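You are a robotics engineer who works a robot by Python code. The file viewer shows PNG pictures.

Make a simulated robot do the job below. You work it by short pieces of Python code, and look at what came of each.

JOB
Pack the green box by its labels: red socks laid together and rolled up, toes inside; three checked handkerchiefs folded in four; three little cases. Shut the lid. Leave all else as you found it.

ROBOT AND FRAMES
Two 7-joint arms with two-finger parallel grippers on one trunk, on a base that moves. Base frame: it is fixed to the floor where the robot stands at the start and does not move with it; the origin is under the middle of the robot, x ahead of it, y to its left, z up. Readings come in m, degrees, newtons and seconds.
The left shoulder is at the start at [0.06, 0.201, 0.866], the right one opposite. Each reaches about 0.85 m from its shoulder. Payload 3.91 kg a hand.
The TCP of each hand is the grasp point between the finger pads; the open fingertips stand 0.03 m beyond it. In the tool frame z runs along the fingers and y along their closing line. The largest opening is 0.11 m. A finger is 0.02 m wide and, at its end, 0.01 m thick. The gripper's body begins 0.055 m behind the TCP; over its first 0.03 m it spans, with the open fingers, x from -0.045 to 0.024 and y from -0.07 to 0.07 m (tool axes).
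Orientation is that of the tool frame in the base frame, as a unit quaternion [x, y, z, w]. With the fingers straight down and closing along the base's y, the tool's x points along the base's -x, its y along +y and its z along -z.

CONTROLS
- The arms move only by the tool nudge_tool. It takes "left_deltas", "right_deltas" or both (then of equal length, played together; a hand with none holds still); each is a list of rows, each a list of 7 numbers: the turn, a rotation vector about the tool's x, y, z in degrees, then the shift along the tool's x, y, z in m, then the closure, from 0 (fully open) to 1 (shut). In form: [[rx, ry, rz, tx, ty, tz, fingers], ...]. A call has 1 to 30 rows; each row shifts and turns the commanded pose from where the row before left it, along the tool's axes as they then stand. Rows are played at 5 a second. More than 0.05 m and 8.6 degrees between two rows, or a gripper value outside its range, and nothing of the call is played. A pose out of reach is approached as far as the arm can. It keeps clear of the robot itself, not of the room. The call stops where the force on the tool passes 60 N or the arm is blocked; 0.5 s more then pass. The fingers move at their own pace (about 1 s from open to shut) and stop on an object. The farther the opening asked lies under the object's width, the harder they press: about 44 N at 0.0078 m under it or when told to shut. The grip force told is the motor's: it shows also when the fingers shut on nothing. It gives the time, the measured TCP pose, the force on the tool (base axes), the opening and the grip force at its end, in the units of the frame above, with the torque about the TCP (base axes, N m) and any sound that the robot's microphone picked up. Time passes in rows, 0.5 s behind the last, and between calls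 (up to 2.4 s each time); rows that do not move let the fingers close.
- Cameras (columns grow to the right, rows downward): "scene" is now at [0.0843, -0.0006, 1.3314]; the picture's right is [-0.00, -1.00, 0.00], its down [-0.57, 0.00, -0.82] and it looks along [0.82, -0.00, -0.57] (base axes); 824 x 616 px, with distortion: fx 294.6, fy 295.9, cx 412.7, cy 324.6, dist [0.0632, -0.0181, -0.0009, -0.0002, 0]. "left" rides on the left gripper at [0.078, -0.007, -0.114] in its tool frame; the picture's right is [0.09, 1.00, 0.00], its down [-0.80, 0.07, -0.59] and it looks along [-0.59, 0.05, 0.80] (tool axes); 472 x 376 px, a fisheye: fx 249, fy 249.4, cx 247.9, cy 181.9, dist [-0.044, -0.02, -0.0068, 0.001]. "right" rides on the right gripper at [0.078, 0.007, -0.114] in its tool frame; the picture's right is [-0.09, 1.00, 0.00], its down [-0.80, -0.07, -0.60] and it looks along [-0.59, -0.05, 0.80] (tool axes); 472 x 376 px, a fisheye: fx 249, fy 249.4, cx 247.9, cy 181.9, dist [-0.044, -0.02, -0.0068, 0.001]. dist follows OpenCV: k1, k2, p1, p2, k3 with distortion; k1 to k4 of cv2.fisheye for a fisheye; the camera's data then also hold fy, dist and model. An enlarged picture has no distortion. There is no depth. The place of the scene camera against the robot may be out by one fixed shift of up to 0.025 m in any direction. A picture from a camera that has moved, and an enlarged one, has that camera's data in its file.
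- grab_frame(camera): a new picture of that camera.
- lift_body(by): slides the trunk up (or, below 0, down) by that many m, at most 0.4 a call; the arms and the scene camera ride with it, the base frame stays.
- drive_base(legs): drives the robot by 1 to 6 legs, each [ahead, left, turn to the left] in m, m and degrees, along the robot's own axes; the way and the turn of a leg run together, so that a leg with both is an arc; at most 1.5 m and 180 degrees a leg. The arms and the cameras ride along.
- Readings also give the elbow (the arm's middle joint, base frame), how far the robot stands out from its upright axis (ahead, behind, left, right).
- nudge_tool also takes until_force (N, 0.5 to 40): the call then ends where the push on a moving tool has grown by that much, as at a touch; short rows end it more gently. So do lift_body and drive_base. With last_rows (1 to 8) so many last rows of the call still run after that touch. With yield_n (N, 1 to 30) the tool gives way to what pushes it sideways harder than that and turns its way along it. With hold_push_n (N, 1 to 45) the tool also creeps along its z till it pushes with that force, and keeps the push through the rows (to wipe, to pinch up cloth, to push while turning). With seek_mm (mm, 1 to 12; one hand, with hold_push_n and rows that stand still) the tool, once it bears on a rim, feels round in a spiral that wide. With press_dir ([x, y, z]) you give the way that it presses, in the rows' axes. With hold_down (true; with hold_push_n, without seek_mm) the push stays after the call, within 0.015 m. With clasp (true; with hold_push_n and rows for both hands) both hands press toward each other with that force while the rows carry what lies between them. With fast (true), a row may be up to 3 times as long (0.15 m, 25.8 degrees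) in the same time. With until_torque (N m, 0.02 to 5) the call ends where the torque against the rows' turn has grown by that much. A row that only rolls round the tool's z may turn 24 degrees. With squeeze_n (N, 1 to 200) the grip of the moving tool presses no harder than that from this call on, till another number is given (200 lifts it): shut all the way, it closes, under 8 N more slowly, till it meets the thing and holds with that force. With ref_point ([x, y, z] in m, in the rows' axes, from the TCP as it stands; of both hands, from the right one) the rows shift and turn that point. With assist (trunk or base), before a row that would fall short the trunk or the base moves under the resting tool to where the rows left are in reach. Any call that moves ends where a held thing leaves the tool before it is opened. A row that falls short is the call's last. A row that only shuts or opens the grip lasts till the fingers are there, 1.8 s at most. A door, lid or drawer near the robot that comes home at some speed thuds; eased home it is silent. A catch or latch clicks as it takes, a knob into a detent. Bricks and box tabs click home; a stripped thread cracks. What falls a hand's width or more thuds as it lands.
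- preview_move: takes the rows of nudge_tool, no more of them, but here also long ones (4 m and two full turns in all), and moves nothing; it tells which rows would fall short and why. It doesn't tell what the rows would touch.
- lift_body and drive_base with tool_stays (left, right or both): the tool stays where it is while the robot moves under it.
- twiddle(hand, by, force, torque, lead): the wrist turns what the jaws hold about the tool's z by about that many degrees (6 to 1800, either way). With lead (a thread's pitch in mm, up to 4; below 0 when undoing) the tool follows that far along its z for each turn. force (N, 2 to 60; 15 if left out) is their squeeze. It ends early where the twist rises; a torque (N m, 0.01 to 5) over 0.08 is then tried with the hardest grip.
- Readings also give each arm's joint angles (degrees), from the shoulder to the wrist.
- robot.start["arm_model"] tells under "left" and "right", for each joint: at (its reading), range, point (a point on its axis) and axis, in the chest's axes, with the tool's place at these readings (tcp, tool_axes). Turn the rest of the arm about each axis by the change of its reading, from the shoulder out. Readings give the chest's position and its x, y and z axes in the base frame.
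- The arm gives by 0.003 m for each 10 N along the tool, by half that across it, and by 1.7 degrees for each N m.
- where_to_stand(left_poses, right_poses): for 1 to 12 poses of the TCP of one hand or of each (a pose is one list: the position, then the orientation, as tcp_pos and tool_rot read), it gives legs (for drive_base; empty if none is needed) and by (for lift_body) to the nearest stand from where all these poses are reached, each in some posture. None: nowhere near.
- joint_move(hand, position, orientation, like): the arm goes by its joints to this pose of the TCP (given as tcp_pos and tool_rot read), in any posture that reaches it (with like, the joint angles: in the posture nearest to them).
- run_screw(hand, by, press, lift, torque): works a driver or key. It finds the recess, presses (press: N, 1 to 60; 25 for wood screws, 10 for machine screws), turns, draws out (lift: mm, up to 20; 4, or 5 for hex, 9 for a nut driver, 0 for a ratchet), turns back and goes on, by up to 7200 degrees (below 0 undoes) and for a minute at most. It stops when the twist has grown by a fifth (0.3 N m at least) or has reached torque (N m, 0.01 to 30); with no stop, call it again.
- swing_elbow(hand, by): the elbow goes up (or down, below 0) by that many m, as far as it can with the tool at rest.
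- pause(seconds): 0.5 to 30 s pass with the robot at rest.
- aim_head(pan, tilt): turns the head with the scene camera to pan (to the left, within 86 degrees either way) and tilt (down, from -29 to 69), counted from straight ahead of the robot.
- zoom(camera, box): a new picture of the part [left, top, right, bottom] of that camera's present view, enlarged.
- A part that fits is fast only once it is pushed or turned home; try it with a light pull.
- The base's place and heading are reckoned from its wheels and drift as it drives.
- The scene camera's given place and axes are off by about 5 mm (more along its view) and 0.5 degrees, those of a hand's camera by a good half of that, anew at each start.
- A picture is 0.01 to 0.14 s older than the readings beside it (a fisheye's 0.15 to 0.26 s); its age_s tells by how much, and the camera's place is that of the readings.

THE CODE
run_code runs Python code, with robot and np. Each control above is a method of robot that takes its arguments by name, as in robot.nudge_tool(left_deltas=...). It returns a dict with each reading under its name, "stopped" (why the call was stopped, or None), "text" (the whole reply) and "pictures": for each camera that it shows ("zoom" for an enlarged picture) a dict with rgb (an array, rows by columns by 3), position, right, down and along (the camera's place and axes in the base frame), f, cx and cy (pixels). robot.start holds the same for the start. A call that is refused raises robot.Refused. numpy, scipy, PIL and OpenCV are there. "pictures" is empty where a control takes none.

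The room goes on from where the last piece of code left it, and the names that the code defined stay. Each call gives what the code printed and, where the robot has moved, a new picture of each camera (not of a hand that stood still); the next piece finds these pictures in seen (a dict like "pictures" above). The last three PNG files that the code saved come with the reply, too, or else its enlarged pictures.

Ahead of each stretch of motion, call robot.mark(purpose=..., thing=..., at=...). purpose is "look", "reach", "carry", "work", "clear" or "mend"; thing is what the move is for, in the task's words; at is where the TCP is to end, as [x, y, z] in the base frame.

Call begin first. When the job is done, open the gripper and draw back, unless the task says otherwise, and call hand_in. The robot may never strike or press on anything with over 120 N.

Request:
begin()

```text
The code runs in /workdir/runs/start0.
t: 0.0
left_tcp_pos: [0.4543, 0.2403, 1.101]
left_tool_rot: [0.0, 1.0, 0.0, 0.001]
left_contact_force: [0.0, 0.0, 0.0]
left_torque: [0.0, 0.0, 0.0]
left_finger_gap: 0.11
left_grip_force: 0.1
left_joint angles: [-16.5, 20.1, -0.4, 49.3, -21.1, 114.7, 7.9]
left_elbow: [0.171, 0.279, 1.176]
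right_tcp_pos: [0.4587, -0.2538, 1.0941]
right_tool_rot: [0.001, 1.0, 0.001, -0.001]
right_contact_force: [0.0, 0.0, 0.0]
right_torque: [0.0, 0.0, 0.0]
right_finger_gap: 0.11
right_grip_force: 0.1
right_joint angles: [-13.4, 20.1, 1.1, 49.6, -21.7, 113.8, 6.3]
right_elbow: [0.173, -0.285, 1.174]
trunk travel left (down, up): [-0.31, 0.28]
robot x, y, heading: [0.002, -0.0009, 0.1]
stands out: [0.5, 0.29, 0.35, 0.35]
chest position: [0.0015, -0.0, 0.8662]
chest axes: [[1.0, 0.0, -0.0018], [0.0, 1.0, 0.0], [0.0018, 0.0, 1.0]]
head pan, tilt: [-0.3, 34.4]
at 0 s; pictures: scene, right, left
```

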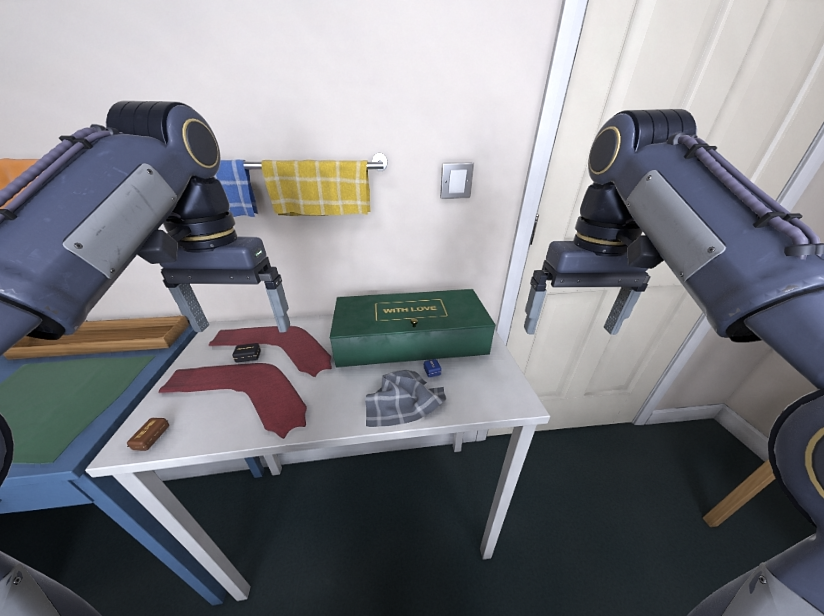

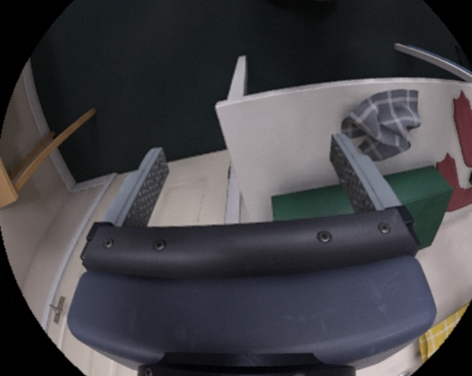

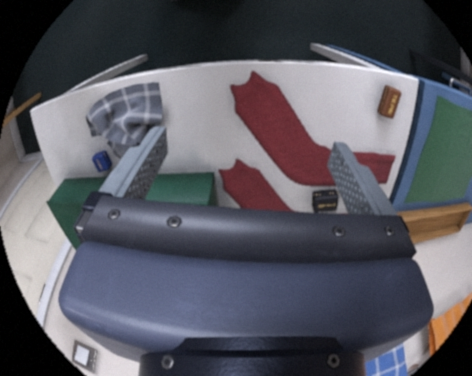

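```python
import json, os
print(robot.start.keys())
print({k:(v if k!='rgb' else v.shape) for k,v in robot.start['pictures']['scene'].items()})
print({k:(v if k!='rgb' else v.shape) for k,v in robot.start['pictures']['left'].items()})
print(robot.start['arm_model'])
from PIL import Image
def Z(cam, box, name):
    r=robot.zoom(camera=cam, box=box)
    p=r['pictures']['zoom']
    Image.fromarray(p['rgb']).save(name)
    return p
z1=Z('scene',[80,270,360,490],'z1.png')
z2=Z('scene',[310,270,560,450],'z2.png')
z3=Z('scene',[180,110,500,300],'z3.png')
print({k:(v if k!='rgb' else v.shape) for k,v in z1.items()})
```

```text
dict_keys(['stopped', 'text', 't', 'left_tcp_pos', 'left_tool_rot', 'left_contact_force', 'left_torque', 'left_finger_gap', 'left_grip_force', 'left_joint angles', 'left_elbow', 'right_tcp_pos', 'right_tool_rot', 'right_contact_force', 'right_torque', 'right_finger_gap', 'right_grip_force', 'right_joint angles', 'right_elbow', 'trunk travel left (down, up)', 'robot x, y, heading', 'stands out', 'chest position', 'chest axes', 'head pan, tilt', 'pictures', 'arm_model'])
{'position': array([ 8.4300e-02, -6.0000e-04,  1.3314e+00]), 'right': array([-0.0046, -1.    ,  0.    ]), 'down': array([-0.5657,  0.0026, -0.8246]), 'along': array([ 0.8246, -0.0038, -0.5657]), 'f': 294.6, 'cx': 412.7, 'cy': 324.6, 'fy': 295.9, 'dist': array([ 0.0632, -0.0181, -0.0009, -0.0002,  0.    ]), 'model': 'radial', 'age_s': 0.048, 'rgb': (616, 824, 3)}
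{'position': array([0.377 , 0.2336, 1.2153]), 'right': array([-0.0884,  0.9961, -0.002 ]), 'down': array([0.8005, 0.0722, 0.595 ]), 'along': array([ 0.5928,  0.0511, -0.8038]), 'f': 249.0, 'cx': 247.9, 'cy': 181.9, 'fy': 249.4, 'dist': array([-0.044 , -0.02  , -0.0068,  0.001 ]), 'model': 'fisheye', 'age_s': 0.179, 'rgb': (376, 472, 3)}
{'left': {'at': [-16.51, 20.08, -0.4, 49.31, -21.1, 114.65, 7.9], 'range': [[-129.0, 129.0], [-84.0, 118.0], [-147.0, 147.0], [2.0, 152.0], [-164.0, 164.0], [-115.0, 115.0], [-172.0, 172.0]], 'point': [[0.0587, 0.1462, -0.1509], [0.0585, 0.2014, 0.0003], [0.0917, 0.2248, 0.0932], [0.1692, 0.2793, 0.31], [0.2588, 0.2669, 0.3522], [0.4494, 0.2406, 0.4416], [0.4497, 0.2405, 0.3716]], 'axis': [[-0.0017, 0.3429, 0.9394], [0.2847, 0.9006, -0.3283], [-0.3275, -0.2305, -0.9163], [0.2784, 0.9032, -0.3267], [-0.8981, 0.1243, -0.4218], [0.1372, 0.9905, -0.0002], [-0.0051, 0.0009, 1.0]], 'slides': [False, False, False, False, False, False, False], 'tcp': [0.4504, 0.2404, 0.2366], 'tool_axes': [[-1.0, -0.0003, -0.0051], [-0.0003, 1.0, -0.0009], [0.0051, -0.0009, -1.0]]}, 'right': {'at': [-13.42, 20.11, 1.11, 49.62, -21.66, 113.85, 6.31], 'range': [[-129.0, 129.0], [-84.0, 118.0], [-147.0, 147.0], [2.0, 152.0], [-164.0, 164.0], [-115.0, 115.0], [-172.0, 172.0]], 'point': [[0.0587, -0.1462, -0.1509], [0.0585, -0.2014, 0.0003], [0.0922, -0.2264, 0.0926], [0.171, -0.2849, 0.3079], [0.2616, -0.275, 0.3485], [0.4543, -0.2539, 0.4348], [0.4545, -0.2538, 0.3648]], 'axis': [[0.0017, 0.3429, -0.9394], [-0.2327, 0.9137, 0.3331], [0.3329, -0.247, 0.9101], [-0.2503, 0.9073, 0.3378], [0.9082, 0.0992, 0.4066], [-0.1089, 0.9941, 0.0007], [0.0024, 0.001, -1.0]], 'slides': [False, False, False, False, False, False, False], 'tcp': [0.4548, -0.2537, 0.2298], 'tool_axes':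 [[-1.0, 0.001, -0.0024], [0.001, 1.0, 0.001], [0.0024, 0.001, -1.0]]}}
{'position': array([ 8.4300e-02, -6.0000e-04,  1.3314e+00]), 'right': array([-0.0046, -1.    ,  0.    ]), 'down': array([-0.5657,  0.0026, -0.8246]), 'along': array([ 0.8246, -0.0038, -0.5657]), 'f': 836.5, 'cx': 935.2, 'cy': 153.5, 'age_s': 0.048, 'rgb': (613, 824, 3)}
at 0 s; pictures: z1.png, z2.png, z3.png
```

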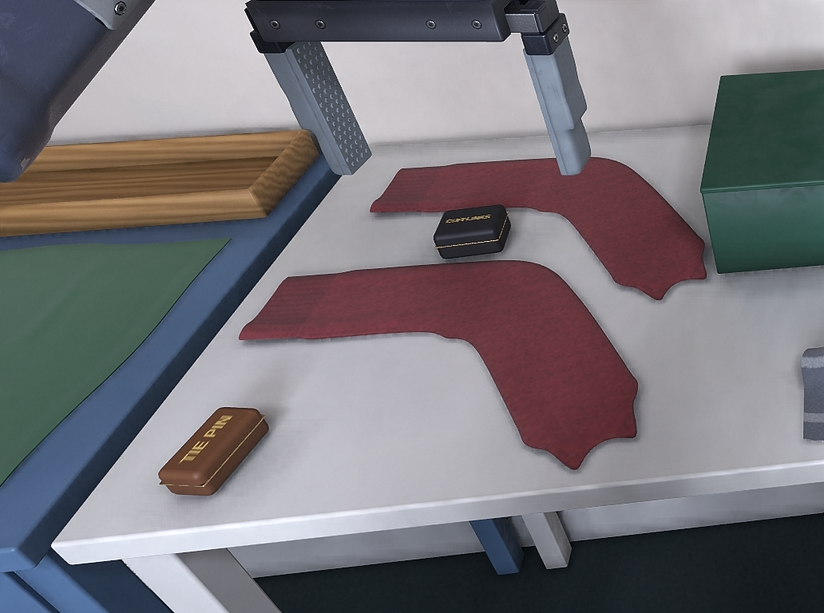

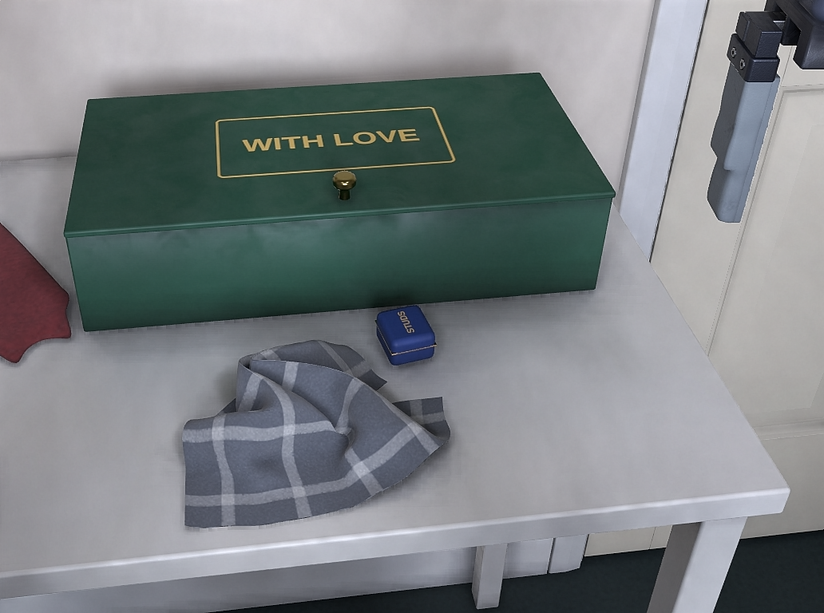

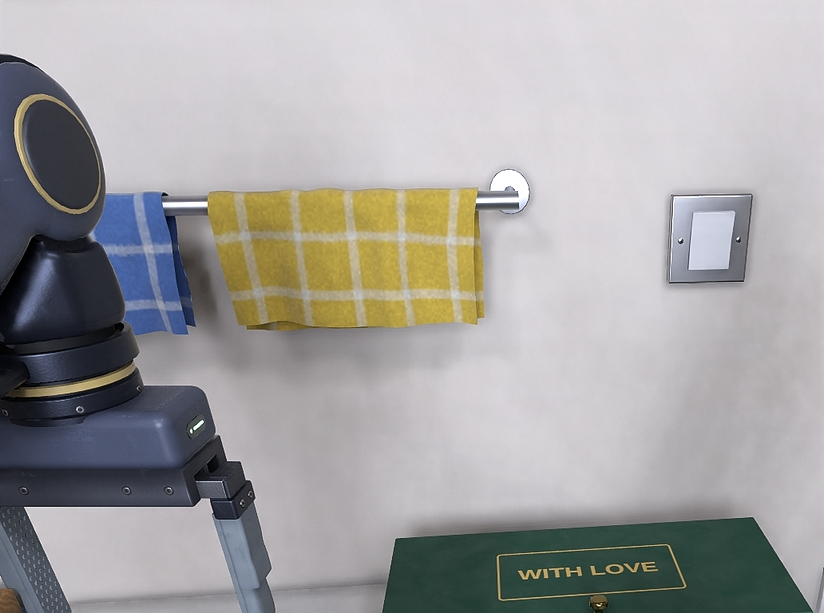

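```python
import cv2
from scipy.spatial.transform import Rotation as R
S0=robot.start['pictures']
z4=Z('scene',[0,120,280,330],'z4.png')
z5=Z('left',[20,40,440,260],'z5.png')
z6=Z('right',[200,60,472,260],'z6.png')
def ray(p,u,v):
    f=p['f']; fy=p.get('fy',f); m=p.get('model',None)
    K=np.array([[f,0,p['cx']],[0,fy,p['cy']],[0,0,1.]])
    pt=np.array([[[u,v]]],float)
    if m=='radial':
        x,y=cv2.undistortPointsIter(pt,K,np.array(p['dist']),None,None,(cv2.TERM_CRITERIA_COUNT|cv2.TERM_CRITERIA_EPS,100,1e-9))[0,0]
    elif m=='fisheye':
        x,y=cv2.fisheye.undistortPoints(pt,K,np.array(p['dist']))[0,0]
    else:
        x=(u-p['cx'])/f; y=(v-p['cy'])/fy
    d=x*np.array(p['right'])+y*np.array(p['down'])+np.array(p['along'])
    return np.array(p['position']),d/np.linalg.norm(d)
def onz(p,u,v,z):
    o,d=ray(p,u,v); return o+d*(z-o[2])/d[2]
def tri(*obs):
    A=np.zeros((3,3));b=np.zeros(3);rs=[]
    for p,u,v in obs:
        o,d=ray(p,u,v);M=np.eye(3)-np.outer(d,d);A+=M;b+=M@o;rs.append((o,M))
    X=np.linalg.solve(A,b)
    return X,[round(float(np.linalg.norm(M@(X-o))),4) for o,M in rs]
def proj(p,X):
    X=np.atleast_2d(X)-np.array(p['position'])
    C=np.stack([X@np.array(p['right']),X@np.array(p['down']),X@np.array(p['along'])],1)
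    f=p['f']; fy=p.get('fy',f); m=p.get('model',None)
    K=np.array([[f,0,p['cx']],[0,fy,p['cy']],[0,0,1.]])
    if m=='radial':
        return cv2.projectPoints(C.reshape(-1,1,3),np.zeros(3),np.zeros(3),K,np.array(p['dist']))[0].reshape(-1,2)
    if m=='fisheye':
        return cv2.fisheye.projectPoints(C.reshape(-1,1,3),np.zeros(3),np.zeros(3),K,np.array(p['dist']))[0].reshape(-1,2)
    return np.stack([f*C[:,0]/C[:,2]+p['cx'],fy*C[:,1]/C[:,2]+p['cy']],1)
np.set_printoptions(precision=4,suppress=True)
```

```text
at 0 s; pictures: z4.png, z5.png, z6.png
```

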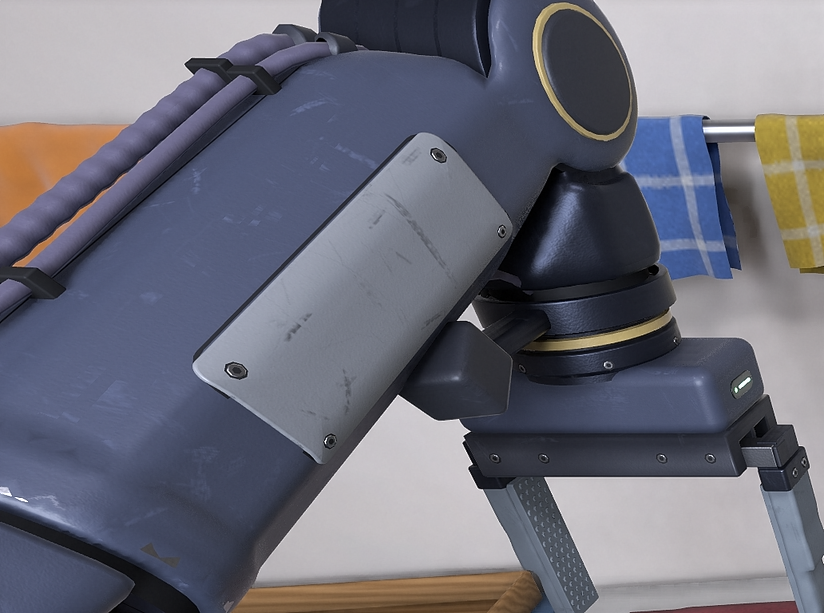

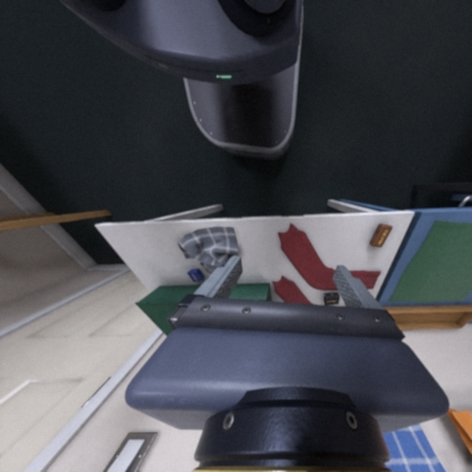

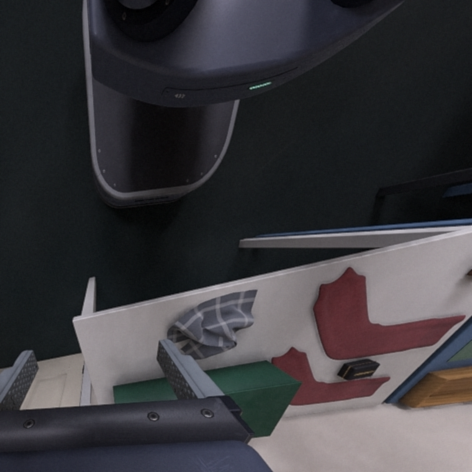

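```python
sc,L,Rr=S0['scene'],S0['left'],S0['right']
print('NR',tri((z2,789,488),(Rr,216,105),(L,31,109)))
print('NR',tri((z2,789,488),(z6,73,319),(z5,95,224)))
print('NL',tri((z1,52,544),(z5,415,211)))
print('toe1',tri((z1,575,469),(z5,291,224),(z6,350,267)))
print('toe2',tri((z1,658,299),(z5,283,276),(z6,293,347)))
print('cuff1',tri((z1,239,338),(z6,465,316),(z5,380,271)))
print('hanky',tri((z2,185,527),(z6,257,290),(z5,234,227)))
print('boxFLbot',tri((z2,84,331),(z6,269,362)))
print('boxFRbot',tri((z2,596,289),(z6,114,386),(z5,163,286)))
print('boxFLtop',tri((z2,65,234),(z6,301,383)))
print('boxFRtop',tri((z2,615,194),(z5,136,303)))
for n,p in (('L',L),('R',Rr)):
    Image.fromarray(p['rgb']).resize((1416,1128),Image.LANCZOS).save(n+'.png')
```

```text
NR (array([ 0.5114, -0.31  ,  0.7947]), [0.0063, 0.0053, 0.0044])
NR (array([ 0.511 , -0.3092,  0.7972]), [0.0063, 0.0048, 0.0034])
NL (array([0.3946, 0.5742, 0.8097]), [0.0023, 0.0023])
toe1 (array([0.4573, 0.2533, 0.7997]), [0.0054, 0.0039, 0.0021])
toe2 (array([0.633 , 0.2417, 0.7987]), [0.0046, 0.0032, 0.002])
cuff1 (array([0.581 , 0.5792, 0.8038]), [0.0042, 0.0022, 0.0042])
hanky (array([0.4825, 0.0902, 0.7985]), [0.0064, 0.0044, 0.0046])
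boxFLbot (array([0.6772, 0.2041, 0.7923]), [0.0038, 0.0038])
boxFRbot (array([ 0.7261, -0.223 ,  0.7919]), [0.0028, 0.0034, 0.0016])
boxFLtop (array([0.6769, 0.2036, 0.8881]), [0.0018, 0.0018])
boxFRtop (array([ 0.7068, -0.216 ,  0.9034]), [0.0024, 0.0024])
at 0 s; pictures: L.png, R.png
```

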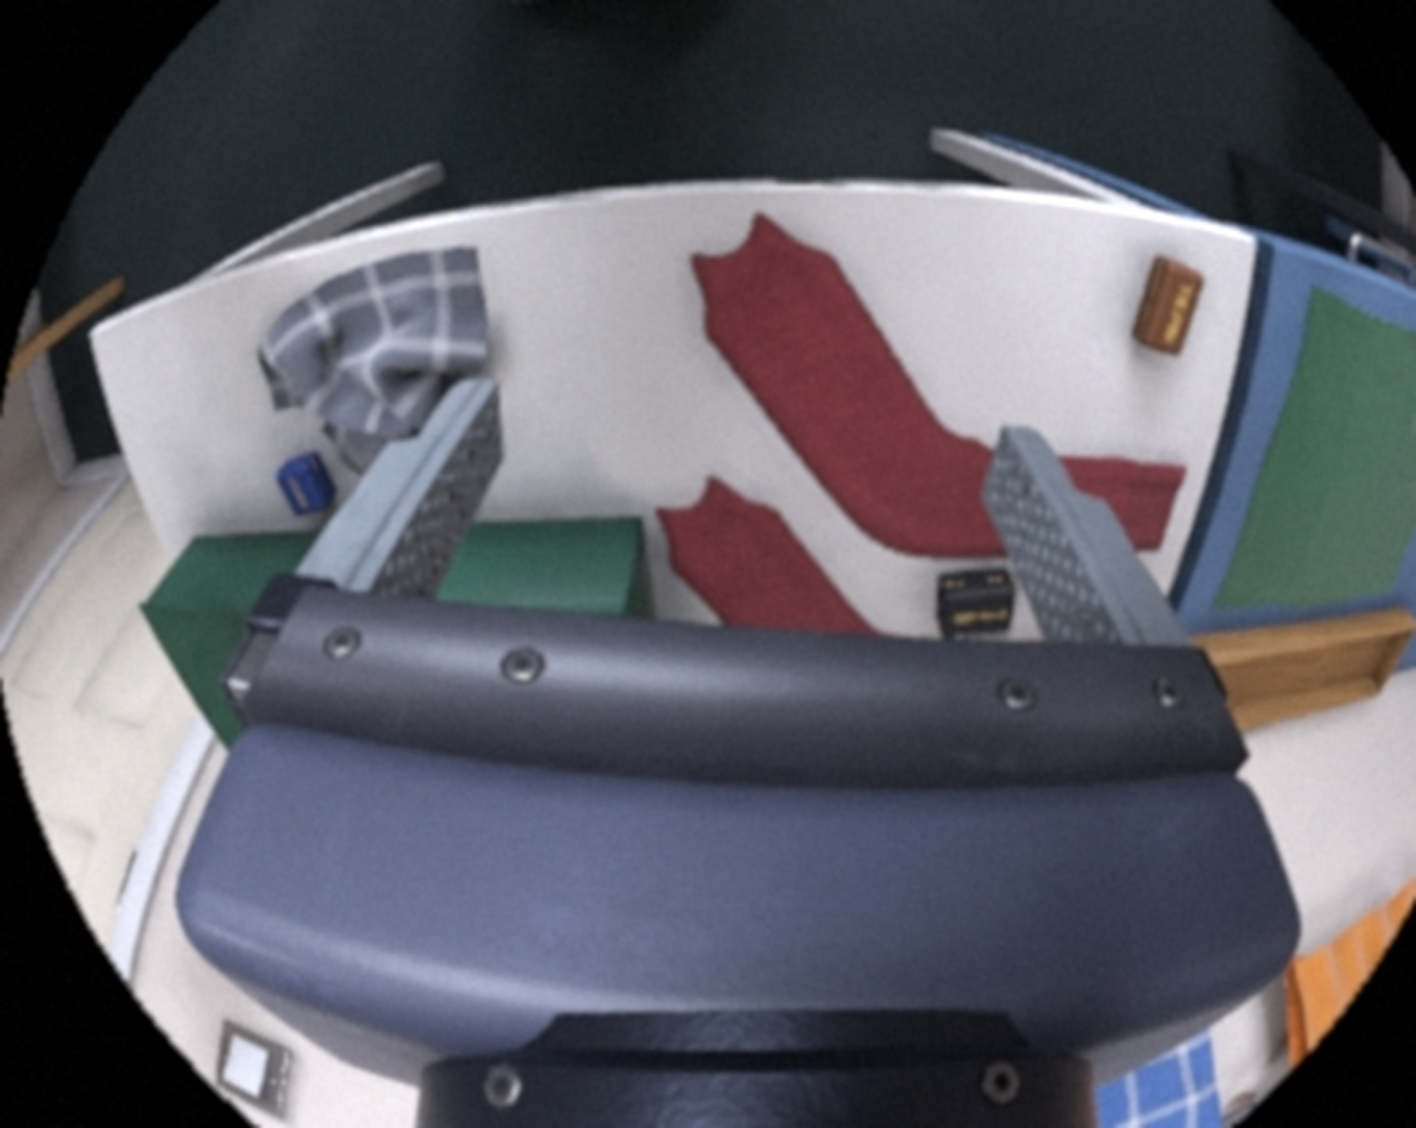

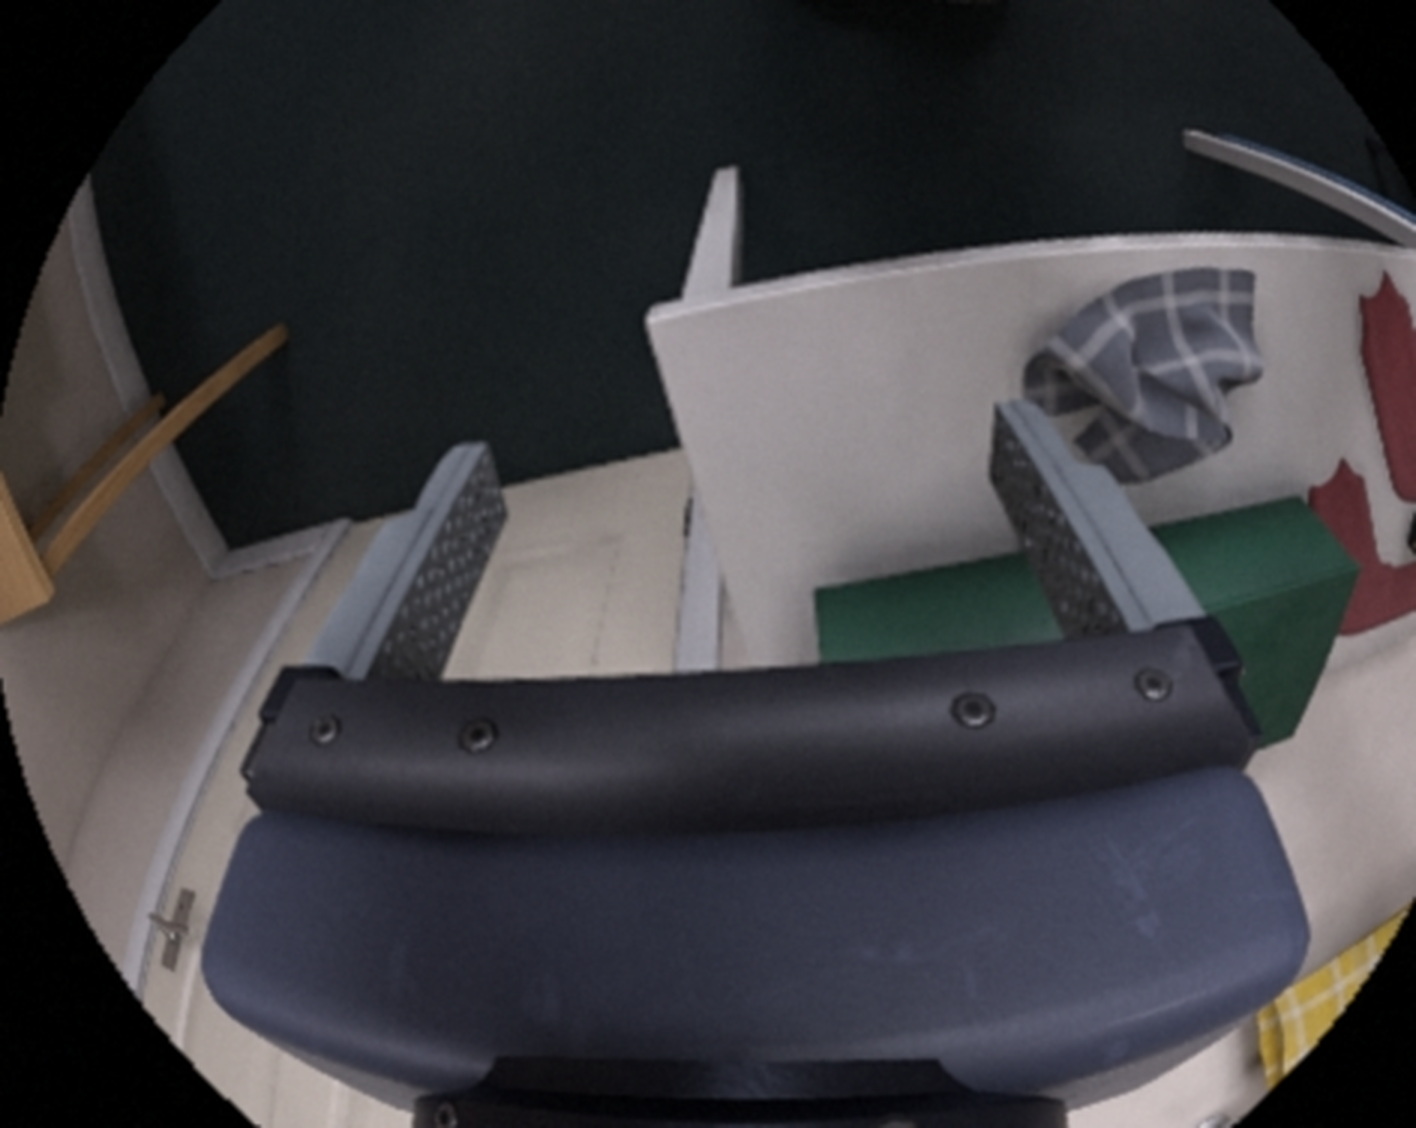

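```python
def topview(p,z,xr,yr,res=0.001,name=None,grid=0.05):
    xs=np.arange(xr[1],xr[0],-res); ys=np.arange(yr[1],yr[0],-res)
    X,Y=np.meshgrid(xs,ys,indexing='ij')
    P=np.stack([X.ravel(),Y.ravel(),np.full(X.size,z)],1)
    uv=proj(p,P).reshape(len(xs),len(ys),2).astype(np.float32)
    im=cv2.remap(p['rgb'],uv[...,0],uv[...,1],cv2.INTER_CUBIC)
    im=np.ascontiguousarray(im)
    if grid:
        ov=im.copy()
        for x in np.arange(np.ceil(xr[0]/grid)*grid,xr[1],grid):
            r=int(round((xr[1]-x)/res)); cv2.line(ov,(0,r),(im.shape[1],r),(0,255,255),1); cv2.putText(im,'%.2f'%x,(2,r-2),0,0.4,(255,255,0),1);cv2.putText(ov,'%.2f'%x,(2,r-2),0,0.4,(255,255,0),1)
        for y in np.arange(np.ceil(yr[0]/grid)*grid,yr[1],grid):
            c=int(round((yr[1]-y)/res)); cv2.line(ov,(c,0),(c,im.shape[0]),(0,255,255),1); cv2.putText(im,'%.2f'%y,(c+2,12),0,0.4,(255,255,0),1);cv2.putText(ov,'%.2f'%y,(c+2,12),0,0.4,(255,255,0),1)
        im=cv2.addWeighted(im,0.7,ov,0.3,0)
    if name: Image.fromarray(im).save(name)
    return im
_=topview(sc,0.795,(0.33,1.0),(-0.4,0.7),0.001,'top.png')
za=Z('scene',[160,260,300,345],'za.png')
zb=Z('scene',[510,260,650,345],'zb.png')
def tipsof(pos,rot,gap):
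    Rm=R.from_quat(rot).as_matrix()
    return np.array([pos+Rm@np.array([x,s*(gap/2),0.03]) for s in(1,-1) for x in (0.01,-0.01)])
st=robot.start
print(proj(za,tipsof(np.array(st['left_tcp_pos']),st['left_tool_rot'],0.11)))
print(proj(zb,tipsof(np.array(st['right_tcp_pos']),st['right_tool_rot'],0.11)))
```

```text
[[287.1693 489.8052]
 [330.8115 442.9049]
 [741.8747 488.5799]
 [769.197  441.7661]]
[[194.4645 494.8677]
 [166.5021 449.2695]
 [634.8812 494.9036]
 [591.4417 449.3392]]
at 0 s; pictures: top.png, za.png, zb.png
```

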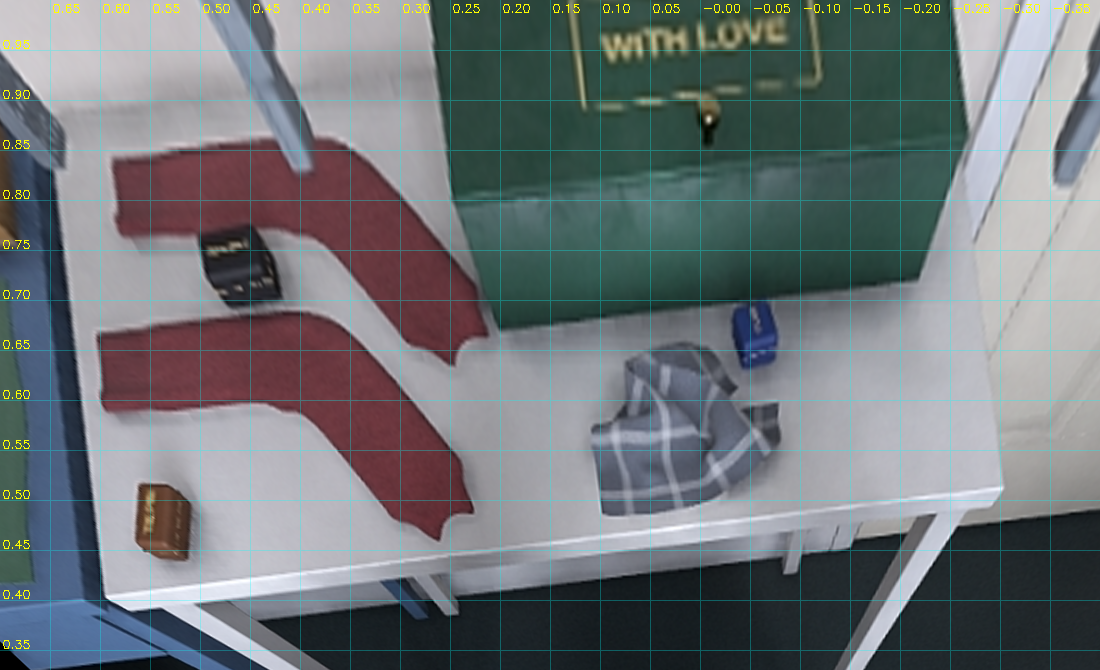

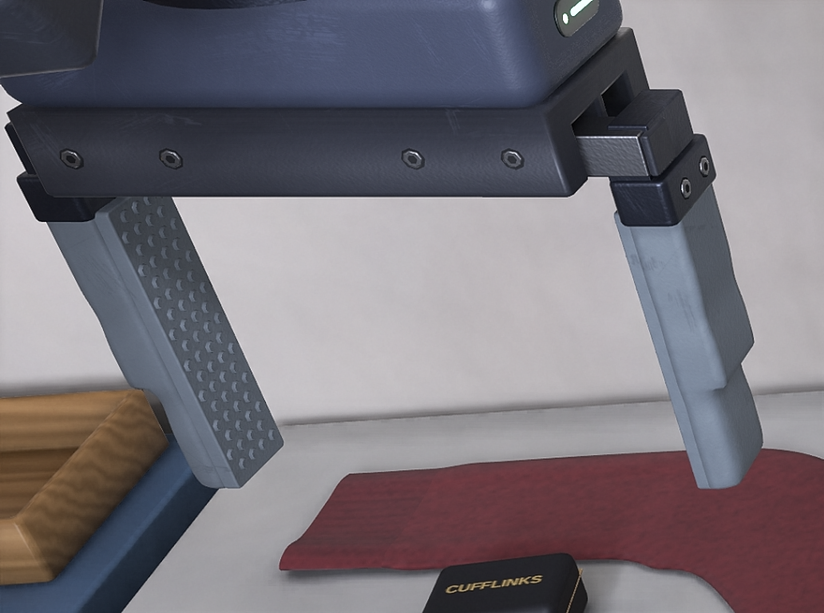

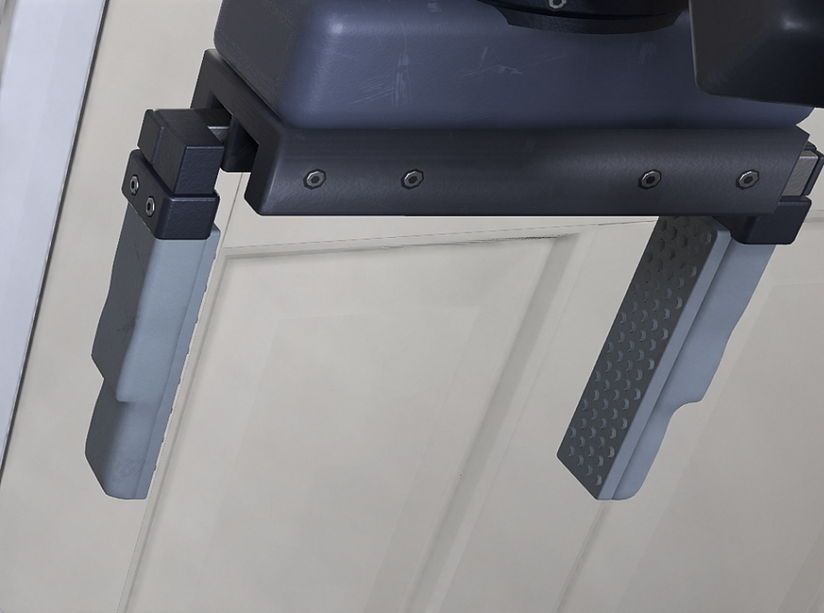

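```python
from scipy.optimize import least_squares
CAL={'scene':np.zeros(6),'left':np.zeros(6),'right':np.zeros(6)}
# correction: shift (camera axes) and rotation (camera axes)
def corr(p,c):
    q=dict(p); B=np.stack([p['right'],p['down'],p['along']],1)
    q['position']=np.array(p['position'])+B@c[:3]
    B2=B@R.from_rotvec(c[3:6]).as_matrix()
    q['right'],q['down'],q['along']=B2.T
    return q
lt=tipsof(np.array(st['left_tcp_pos']),st['left_tool_rot'],0.11); rt=tipsof(np.array(st['right_tcp_pos']),st['right_tool_rot'],0.11)
known=[('scene',za,lt[0],(240,488)),('scene',za,lt[1],(284,443)),('scene',za,lt[2],(697,487)),
       ('scene',zb,rt[0],(146,498)),('scene',zb,rt[2],(598,499)),('scene',zb,rt[3],(557,455)),
       ('left',L,lt[0],(1003/3-.33,427/3-.33)),('left',L,lt[1],(982/3-.33,493/3-.33)),('left',L,lt[2],(497/3-.33,382/3-.33)),('left',L,lt[3],(502/3-.33,456/3-.33)),
       ('right',Rr,rt[0],(997/3-.33,403/3-.33)),('right',Rr,rt[1],(991/3-.33,474/3-.33)),('right',Rr,rt[2],(487/3-.33,444/3-.33)),('right',Rr,rt[3],(507/3-.33,514/3-.33))]
def t3(u,v): return (u/3-.33,v/3-.33)
marks=[([('scene',z2,(789,488)),('right',Rr,t3(648,318)),('left',L,t3(92,335)),('right',z6,(73,319))],0),
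 ([('scene',z1,(52,544)),('left',L,t3(1257,237))],0),
 ([('scene',z1,(575,469)),('left',L,t3(760,212)),('right',z6,(350,267)),('right',Rr,t3(1386,272))],0.003),
 ([('scene',z1,(636,436)),('left',L,t3(692,256)),('right',Rr,t3(1361,297))],0.003),
 ([('scene',z1,(658,299)),('left',L,t3(712,476)),('right',z6,(293,347)),('right',Rr,t3(1344,459))],0.003),
 ([('scene',z1,(239,338)),('right',z6,(465,316)),('left',L,t3(1186,466))],0.003),
 ([('scene',z2,(185,527)),('right',Rr,t3(1254,271)),('left',L,t3(476,248))],0.003),
 ([('scene',z2,(84,331)),('right',Rr,t3(1300,498)),('left',L,t3(641,518))],0),
 ([('scene',z2,(596,289)),('right',Rr,t3(815,590)),('left',L,t3(195,537))],0),
 ([('scene',z2,(65,234)),('right',Rr,t3(1360,570))],None),
 ([('scene',z2,(615,194)),('left',L,t3(141,606))],None)]
def resid(x,show=False):
    c={'scene':x[0:6],'left':x[6:12],'right':x[12:18]}; zt=x[18]; P=x[19:].reshape(-1,3); r=[]
    for cam,p,X,uv in known:
        r+=list((proj(corr(p,c[cam]),X)[0]-uv)/p['f']/(0.002 if cam=='scene' else 0.008))
    for (obs,h),X in zip(marks,P):
        for cam,p,uv in obs: r+=list((proj(corr(p,c[cam]),X)[0]-uv)/p['f']/(0.002 if cam=='scene' else 0.003))
        if h is not None: r.append((X[2]-zt-h)/0.002)
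    r+=list(c['scene'][:3]/0.015)+list(c['scene'][3:]/0.008)
    for k in('left','right'): r+=list(c[k][:3]/0.003)+list(c[k][3:]/0.005)
    return np.array(r)
P0=np.array([tri(*[(p,*uv) for _,p,uv in obs])[0] for obs,h in marks])
sol=least_squares(resid,np.r_[np.zeros(18),0.795,P0.ravel()])
x=sol.x; print(x[:18].reshape(3,6),x[18]); print(x[19:].reshape(-1,3)); print(np.round(resid(x),1))
CAL={'scene':x[0:6],'left':x[6:12],'right':x[12:18]}
```

```text
[[ 0.0136  0.0003  0.0013  0.0015 -0.0046 -0.0025]
 [-0.0006  0.0002  0.0026 -0.0001 -0.001   0.0013]
 [ 0.0015 -0.0023  0.0031  0.0025  0.0001 -0.0009]] 0.7983893848277733
[[ 0.5112 -0.312   0.7986]
 [ 0.3989  0.5771  0.7991]
 [ 0.4561  0.2471  0.8   ]
 [ 0.484   0.2114  0.8007]
 [ 0.6284  0.2333  0.8014]
 [ 0.58    0.5747  0.8028]
 [ 0.481   0.0841  0.8002]
 [ 0.6661  0.1881  0.7989]
 [ 0.7174 -0.2272  0.7987]
 [ 0.666   0.1893  0.8955]
 [ 0.7149 -0.2279  0.8966]]
[-0.1  0.   0.4 -0.4 -1.   0.3  1.6  0.1 -0.7  0.2 -0.9 -0.3 -0.6 -1.
 -0.6  0.6  0.2 -0.2  0.4  0.8 -0.4 -0.5 -0.6  1.   0.1 -0.9  0.4 -0.
  0.2  0.8  0.7 -0.1 -0.7 -0.3 -0.3  1.   0.1 -0.2  0.3 -0.6  0.6  0.4
  0.1 -0.  -0.3  0.5  0.2 -0.2  0.2 -0.1 -0.7 -0.2 -0.1 -0.3 -0.2  0.1
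  0.3 -0.3  0.5  0.   0.3  0.1  0.  -0.2  0.2  0.2  0.  -0.   0.2 -0.3
 -0.   0.6 -0.   0.7  0.6 -0.2  0.8  0.5  0.1 -0.6 -0.6  0.8 -0.4 -0.
 -0.3  0.8 -0.3  0.3 -0.5 -0.2 -0.5 -0.4 -0.   0.1  0.2 -0.1 -0.6 -0.4
 -0.7  0.  -0.   0.  -0.   0.9  0.   0.1  0.2 -0.6 -0.3 -0.2  0.1  0.9
 -0.  -0.2  0.3  0.5 -0.8  1.   0.5  0.  -0.2]
at 0 s; pictures: none, as the robot has not moved
```

```python
def C(p,cam): return corr(p,CAL[cam])
def Z(cam, box, name=None):
    p=robot.zoom(camera=cam, box=box)['pictures']['zoom']
    if name: Image.fromarray(p['rgb']).save(name)
    return C(p,cam)
ZT=0.798
z1c,z2c,z3c,scc=[C(p,'scene') for p in(z1,z2,z3,sc)]
for n,uv in dict(FL=(65,233),FR=(615,193),BL=(89,100),BR=(540,73),knobbase=(344,196)).items(): print(n,onz(z2c,*uv,0.897))
print('table back',onz(z1c,345,157,ZT),onz(z1c,700,125,ZT),onz(z2c,20,160,ZT))
zk=Z('scene',[390,305,440,342],'zk.png')
zbx=Z('scene',[320,275,510,380],'zbx.png')
zh=Z('scene',[350,350,460,435],'zh.png')
```

```text
FL [0.6638 0.1884 0.897 ]
FR [ 0.7156 -0.228   0.897 ]
BL [0.8641 0.213  0.897 ]
BR [ 0.9162 -0.2033  0.897 ]
knobbase [ 0.7115 -0.017   0.897 ]
table back [0.8569 0.6485 0.798 ] [0.9237 0.2658 0.798 ] [0.9183 0.3083 0.798 ]
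at 0 s; pictures: zk.png, zbx.png, zh.png
```

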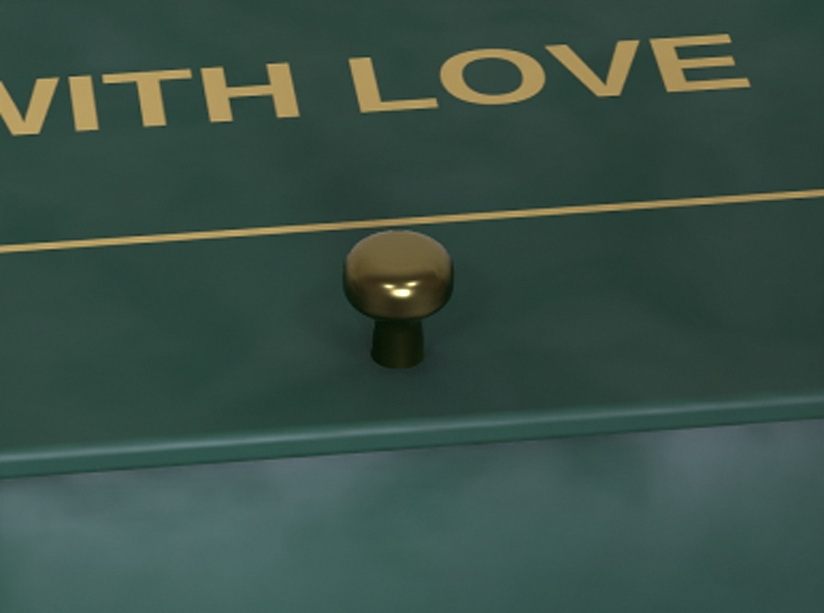

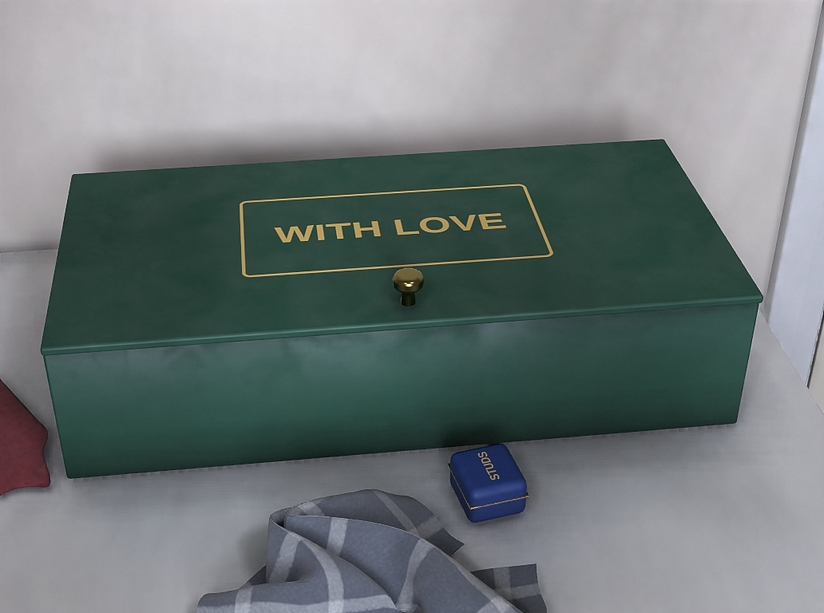

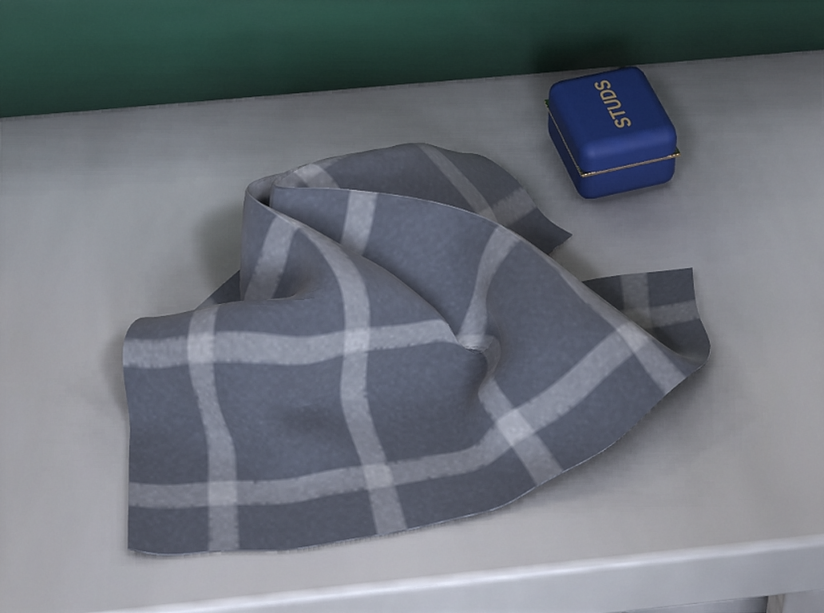

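```python
AM=robot.start['arm_model']
def fk(hand,q,full=False):
    m=AM[hand]; Rm=np.eye(3); t=np.zeros(3); pts=[]; axs=[]
    for i in range(7):
        a=np.array(m['axis'][i]); a=a/np.linalg.norm(a); p=np.array(m['point'][i])
        pts.append(Rm@p+t); axs.append(Rm@a)
        Ri=R.from_rotvec(a*np.radians(q[i]-m['at'][i])).as_matrix()
        t=Rm@(p-Ri@p)+t; Rm=Rm@Ri
    pos=Rm@np.array(m['tcp'])+t; Ro=Rm@np.array(m['tool_axes']).T
    return (pos,Ro,np.array(pts),np.array(axs)) if full else (pos,Ro)
def ik(hand,pos,Ro,q0,w=0.02,it=150):
    rg=np.array(AM[hand]['range']); q=np.array(q0,float)
    for k in range(it):
        p,Rm,pts,axs=fk(hand,q,True)
        e=np.r_[pos-p,0.25*R.from_matrix(Ro@Rm.T).as_rotvec()]
        if np.linalg.norm(e)<2e-4: break
        J=np.vstack([np.cross(axs,p-pts).T,0.25*axs.T])
        free=np.ones(7)
        for _ in range(3):
            Jf=J*free; dq=Jf.T@np.linalg.solve(Jf@Jf.T+w*w*np.eye(6),e)
            qn=q+np.degrees(dq); bad=((qn<rg[:,0]+1)&(dq<0))|((qn>rg[:,1]-1)&(dq>0))
            if not (bad&(free>0)).any(): break
            free[bad]=0
        s=min(1,0.3/(np.abs(dq).max()+1e-9)); q=np.clip(q+np.degrees(dq)*s,rg[:,0]+1,rg[:,1]-1)
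    return q,np.linalg.norm(e)
TH=np.radians(7.1)
def RT(): return R.from_rotvec([0,0,TH]).as_matrix()
T0=np.zeros(3)
def W(a,b=None,z=None):
    v=np.array(a,float) if b is None else np.array([a,b,z],float)
    return v@RT().T+T0
def Tt(X): return (np.array(X)-T0)@RT()
D0=np.diag([-1.,1,-1])
def ori(yaw=0,pitch=0,roll=0,spin=0):
    # table-frame tool orientation: down; pitch>0 points the fingers ahead, roll>0 points them to the left (both after yaw)
    return R.from_euler('ZYX',[yaw,-pitch,roll],degrees=True).as_matrix()@D0@R.from_euler('z',spin,degrees=True).as_matrix()
q0={'left':st['left_joint angles'],'right':st['right_joint angles']}
def chk(hand,stand,X,O):
    q,e=ik(hand,np.array(X)-np.array(stand),O,q0[hand]); pts=fk(hand,q,True)[2]+stand
    return np.round(q),round(e,4),np.round(pts[3],2)
for stand in ([0.2,0.1,1.0],[0.2,0.1,1.08]):
    print(stand)
    for h,X,O in [('right',[0.70,-0.105,0.92],ori(0,45)),('right',[0.9,-0.105,1.09],ori(0,15)),('right',[0.9,-0.105,1.09],ori(0,5)),('left',[0.87,0.45,0.83],ori()),('left',[0.87,0.45,0.83],ori(0,15)),('right',[0.70,0.17,0.83],ori(45)),('right',[0.5,0.17,0.83],ori(45)),('right',[0.8,-0.28,0.85],ori()),('left',[0.5,0.3,0.83],ori(0,0))]:
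        print(h,X,*chk(h,np.array(stand),X,O))
print(Tt(onz(z1c,345,157,ZT)),Tt(onz(z1c,700,125,ZT)))
def ona(p,u,v,a):
    o,d=ray(p,u,v); o=Tt(o); d=d@RT(); return o+d*(a-o[0])/d[0]
for a in (0.88,0.91):
    print(a,[ona(z3c,*uv,a) for uv in [(209,192),(476,188),(243,325),(478,324),(520,200),(165,193)]])
print(ona(z3c,509,191,0.96))
```

```text
[0.2, 0.1, 1.0]
right [0.7, -0.105, 0.92] [  6.  53.  29.  50. -45.  76.  17.] 0.2255 [ 0.53 -0.2   1.18]
right [0.9, -0.105, 1.09] [ -9.  63.   1.   5. -22.  98.   1.] 0.0044 [ 0.56 -0.11  1.16]
right [0.9, -0.105, 1.09] [  0.  59.  51.  23. -66. 100.  11.] 0.0415 [ 0.55 -0.16  1.17]
left [0.87, 0.45, 0.83] [ 11.  69.  -5.  28. -16.  79. -10.] 0.0001 [0.57 0.4  1.09]
left [0.87, 0.45, 0.83] [ 11.  57.  -4.  54. -16.  51.  -8.] 0.0002 [0.53 0.42 1.16]
right [0.7, 0.17, 0.83] [-26.  62.   8.  74. -29.  59.   4.] 0.0001 [ 0.53 -0.03  1.2 ]
right [0.5, 0.17, 0.83] [-66.  50. -23. 112.   7.  36.  -3.] 0.0 [0.36 0.05 1.29]
right [0.8, -0.28, 0.85] [ 13.  52.  -5.  56. -17.  67. -10.] 0.0 [ 0.52 -0.23  1.18]
left [0.5, 0.3, 0.83] [ -5.  68. -13.  49.  -7.  99.   4.] 0.2775 [0.57 0.32 1.13]
[0.2, 0.1, 1.08]
right [0.7, -0.105, 0.92] [ 11.  64.  32.  50. -52.  69.  19.] 0.2376 [ 0.56 -0.21  1.2 ]
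right [0.9, -0.105, 1.09] [ -6.  56.   0.  33. -22.  79.   6.] 0.0001 [ 0.54 -0.14  1.27]
right [0.9, -0.105, 1.09] [ -6.  69.  -0.   6. -20. 100.   1.] 0.0081 [ 0.57 -0.11  1.21]
left [0.87, 0.45, 0.83] [ 13.  76.  -5.  28. -15.  72. -10.] 0.0 [0.58 0.4  1.13]
left [0.87, 0.45, 0.83] [ 14.  64.  -4.  54. -16.  43.  -8.] 0.0001 [0.55 0.42 1.19]
right [0.7, 0.17, 0.83] [-25.  70.   6.  74. -31.  50.   5.] 0.0 [ 0.55 -0.01  1.23]
right [0.5, 0.17, 0.83] [-57.  61. -14. 112.  -2.  24.   5.] 0.0002 [0.42 0.07 1.32]
right [0.8, -0.28, 0.85] [ 16.  59.  -5.  57. -17.  59. -10.] 0.0002 [ 0.54 -0.23  1.22]
left [0.5, 0.3, 0.83] [ -2.  80. -15.  49.  -5.  88.   2.] 0.2695 [0.59 0.31 1.14]
[0.9305 0.5376 0.798 ] [0.9495 0.1496 0.798 ]
0.88 [array([0.88  , 0.2141, 1.2499]), array([ 0.88  , -0.0158,  1.25  ]), array([0.88  , 0.2132, 1.1382]), array([ 0.88  , -0.0076,  1.1321]), array([ 0.88  , -0.0547,  1.2398]), array([0.88  , 0.2506, 1.2497])]
0.91 [array([0.91  , 0.2231, 1.2469]), array([ 0.91  , -0.0155,  1.247 ]), array([0.91  , 0.2222, 1.1309]), array([ 0.91  , -0.007 ,  1.1247]), array([ 0.91  , -0.0558,  1.2364]), array([0.91  , 0.2609, 1.2466])]
[ 0.96   -0.0472  1.2389]
at 0 s; pictures: none, as the robot has not moved
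```

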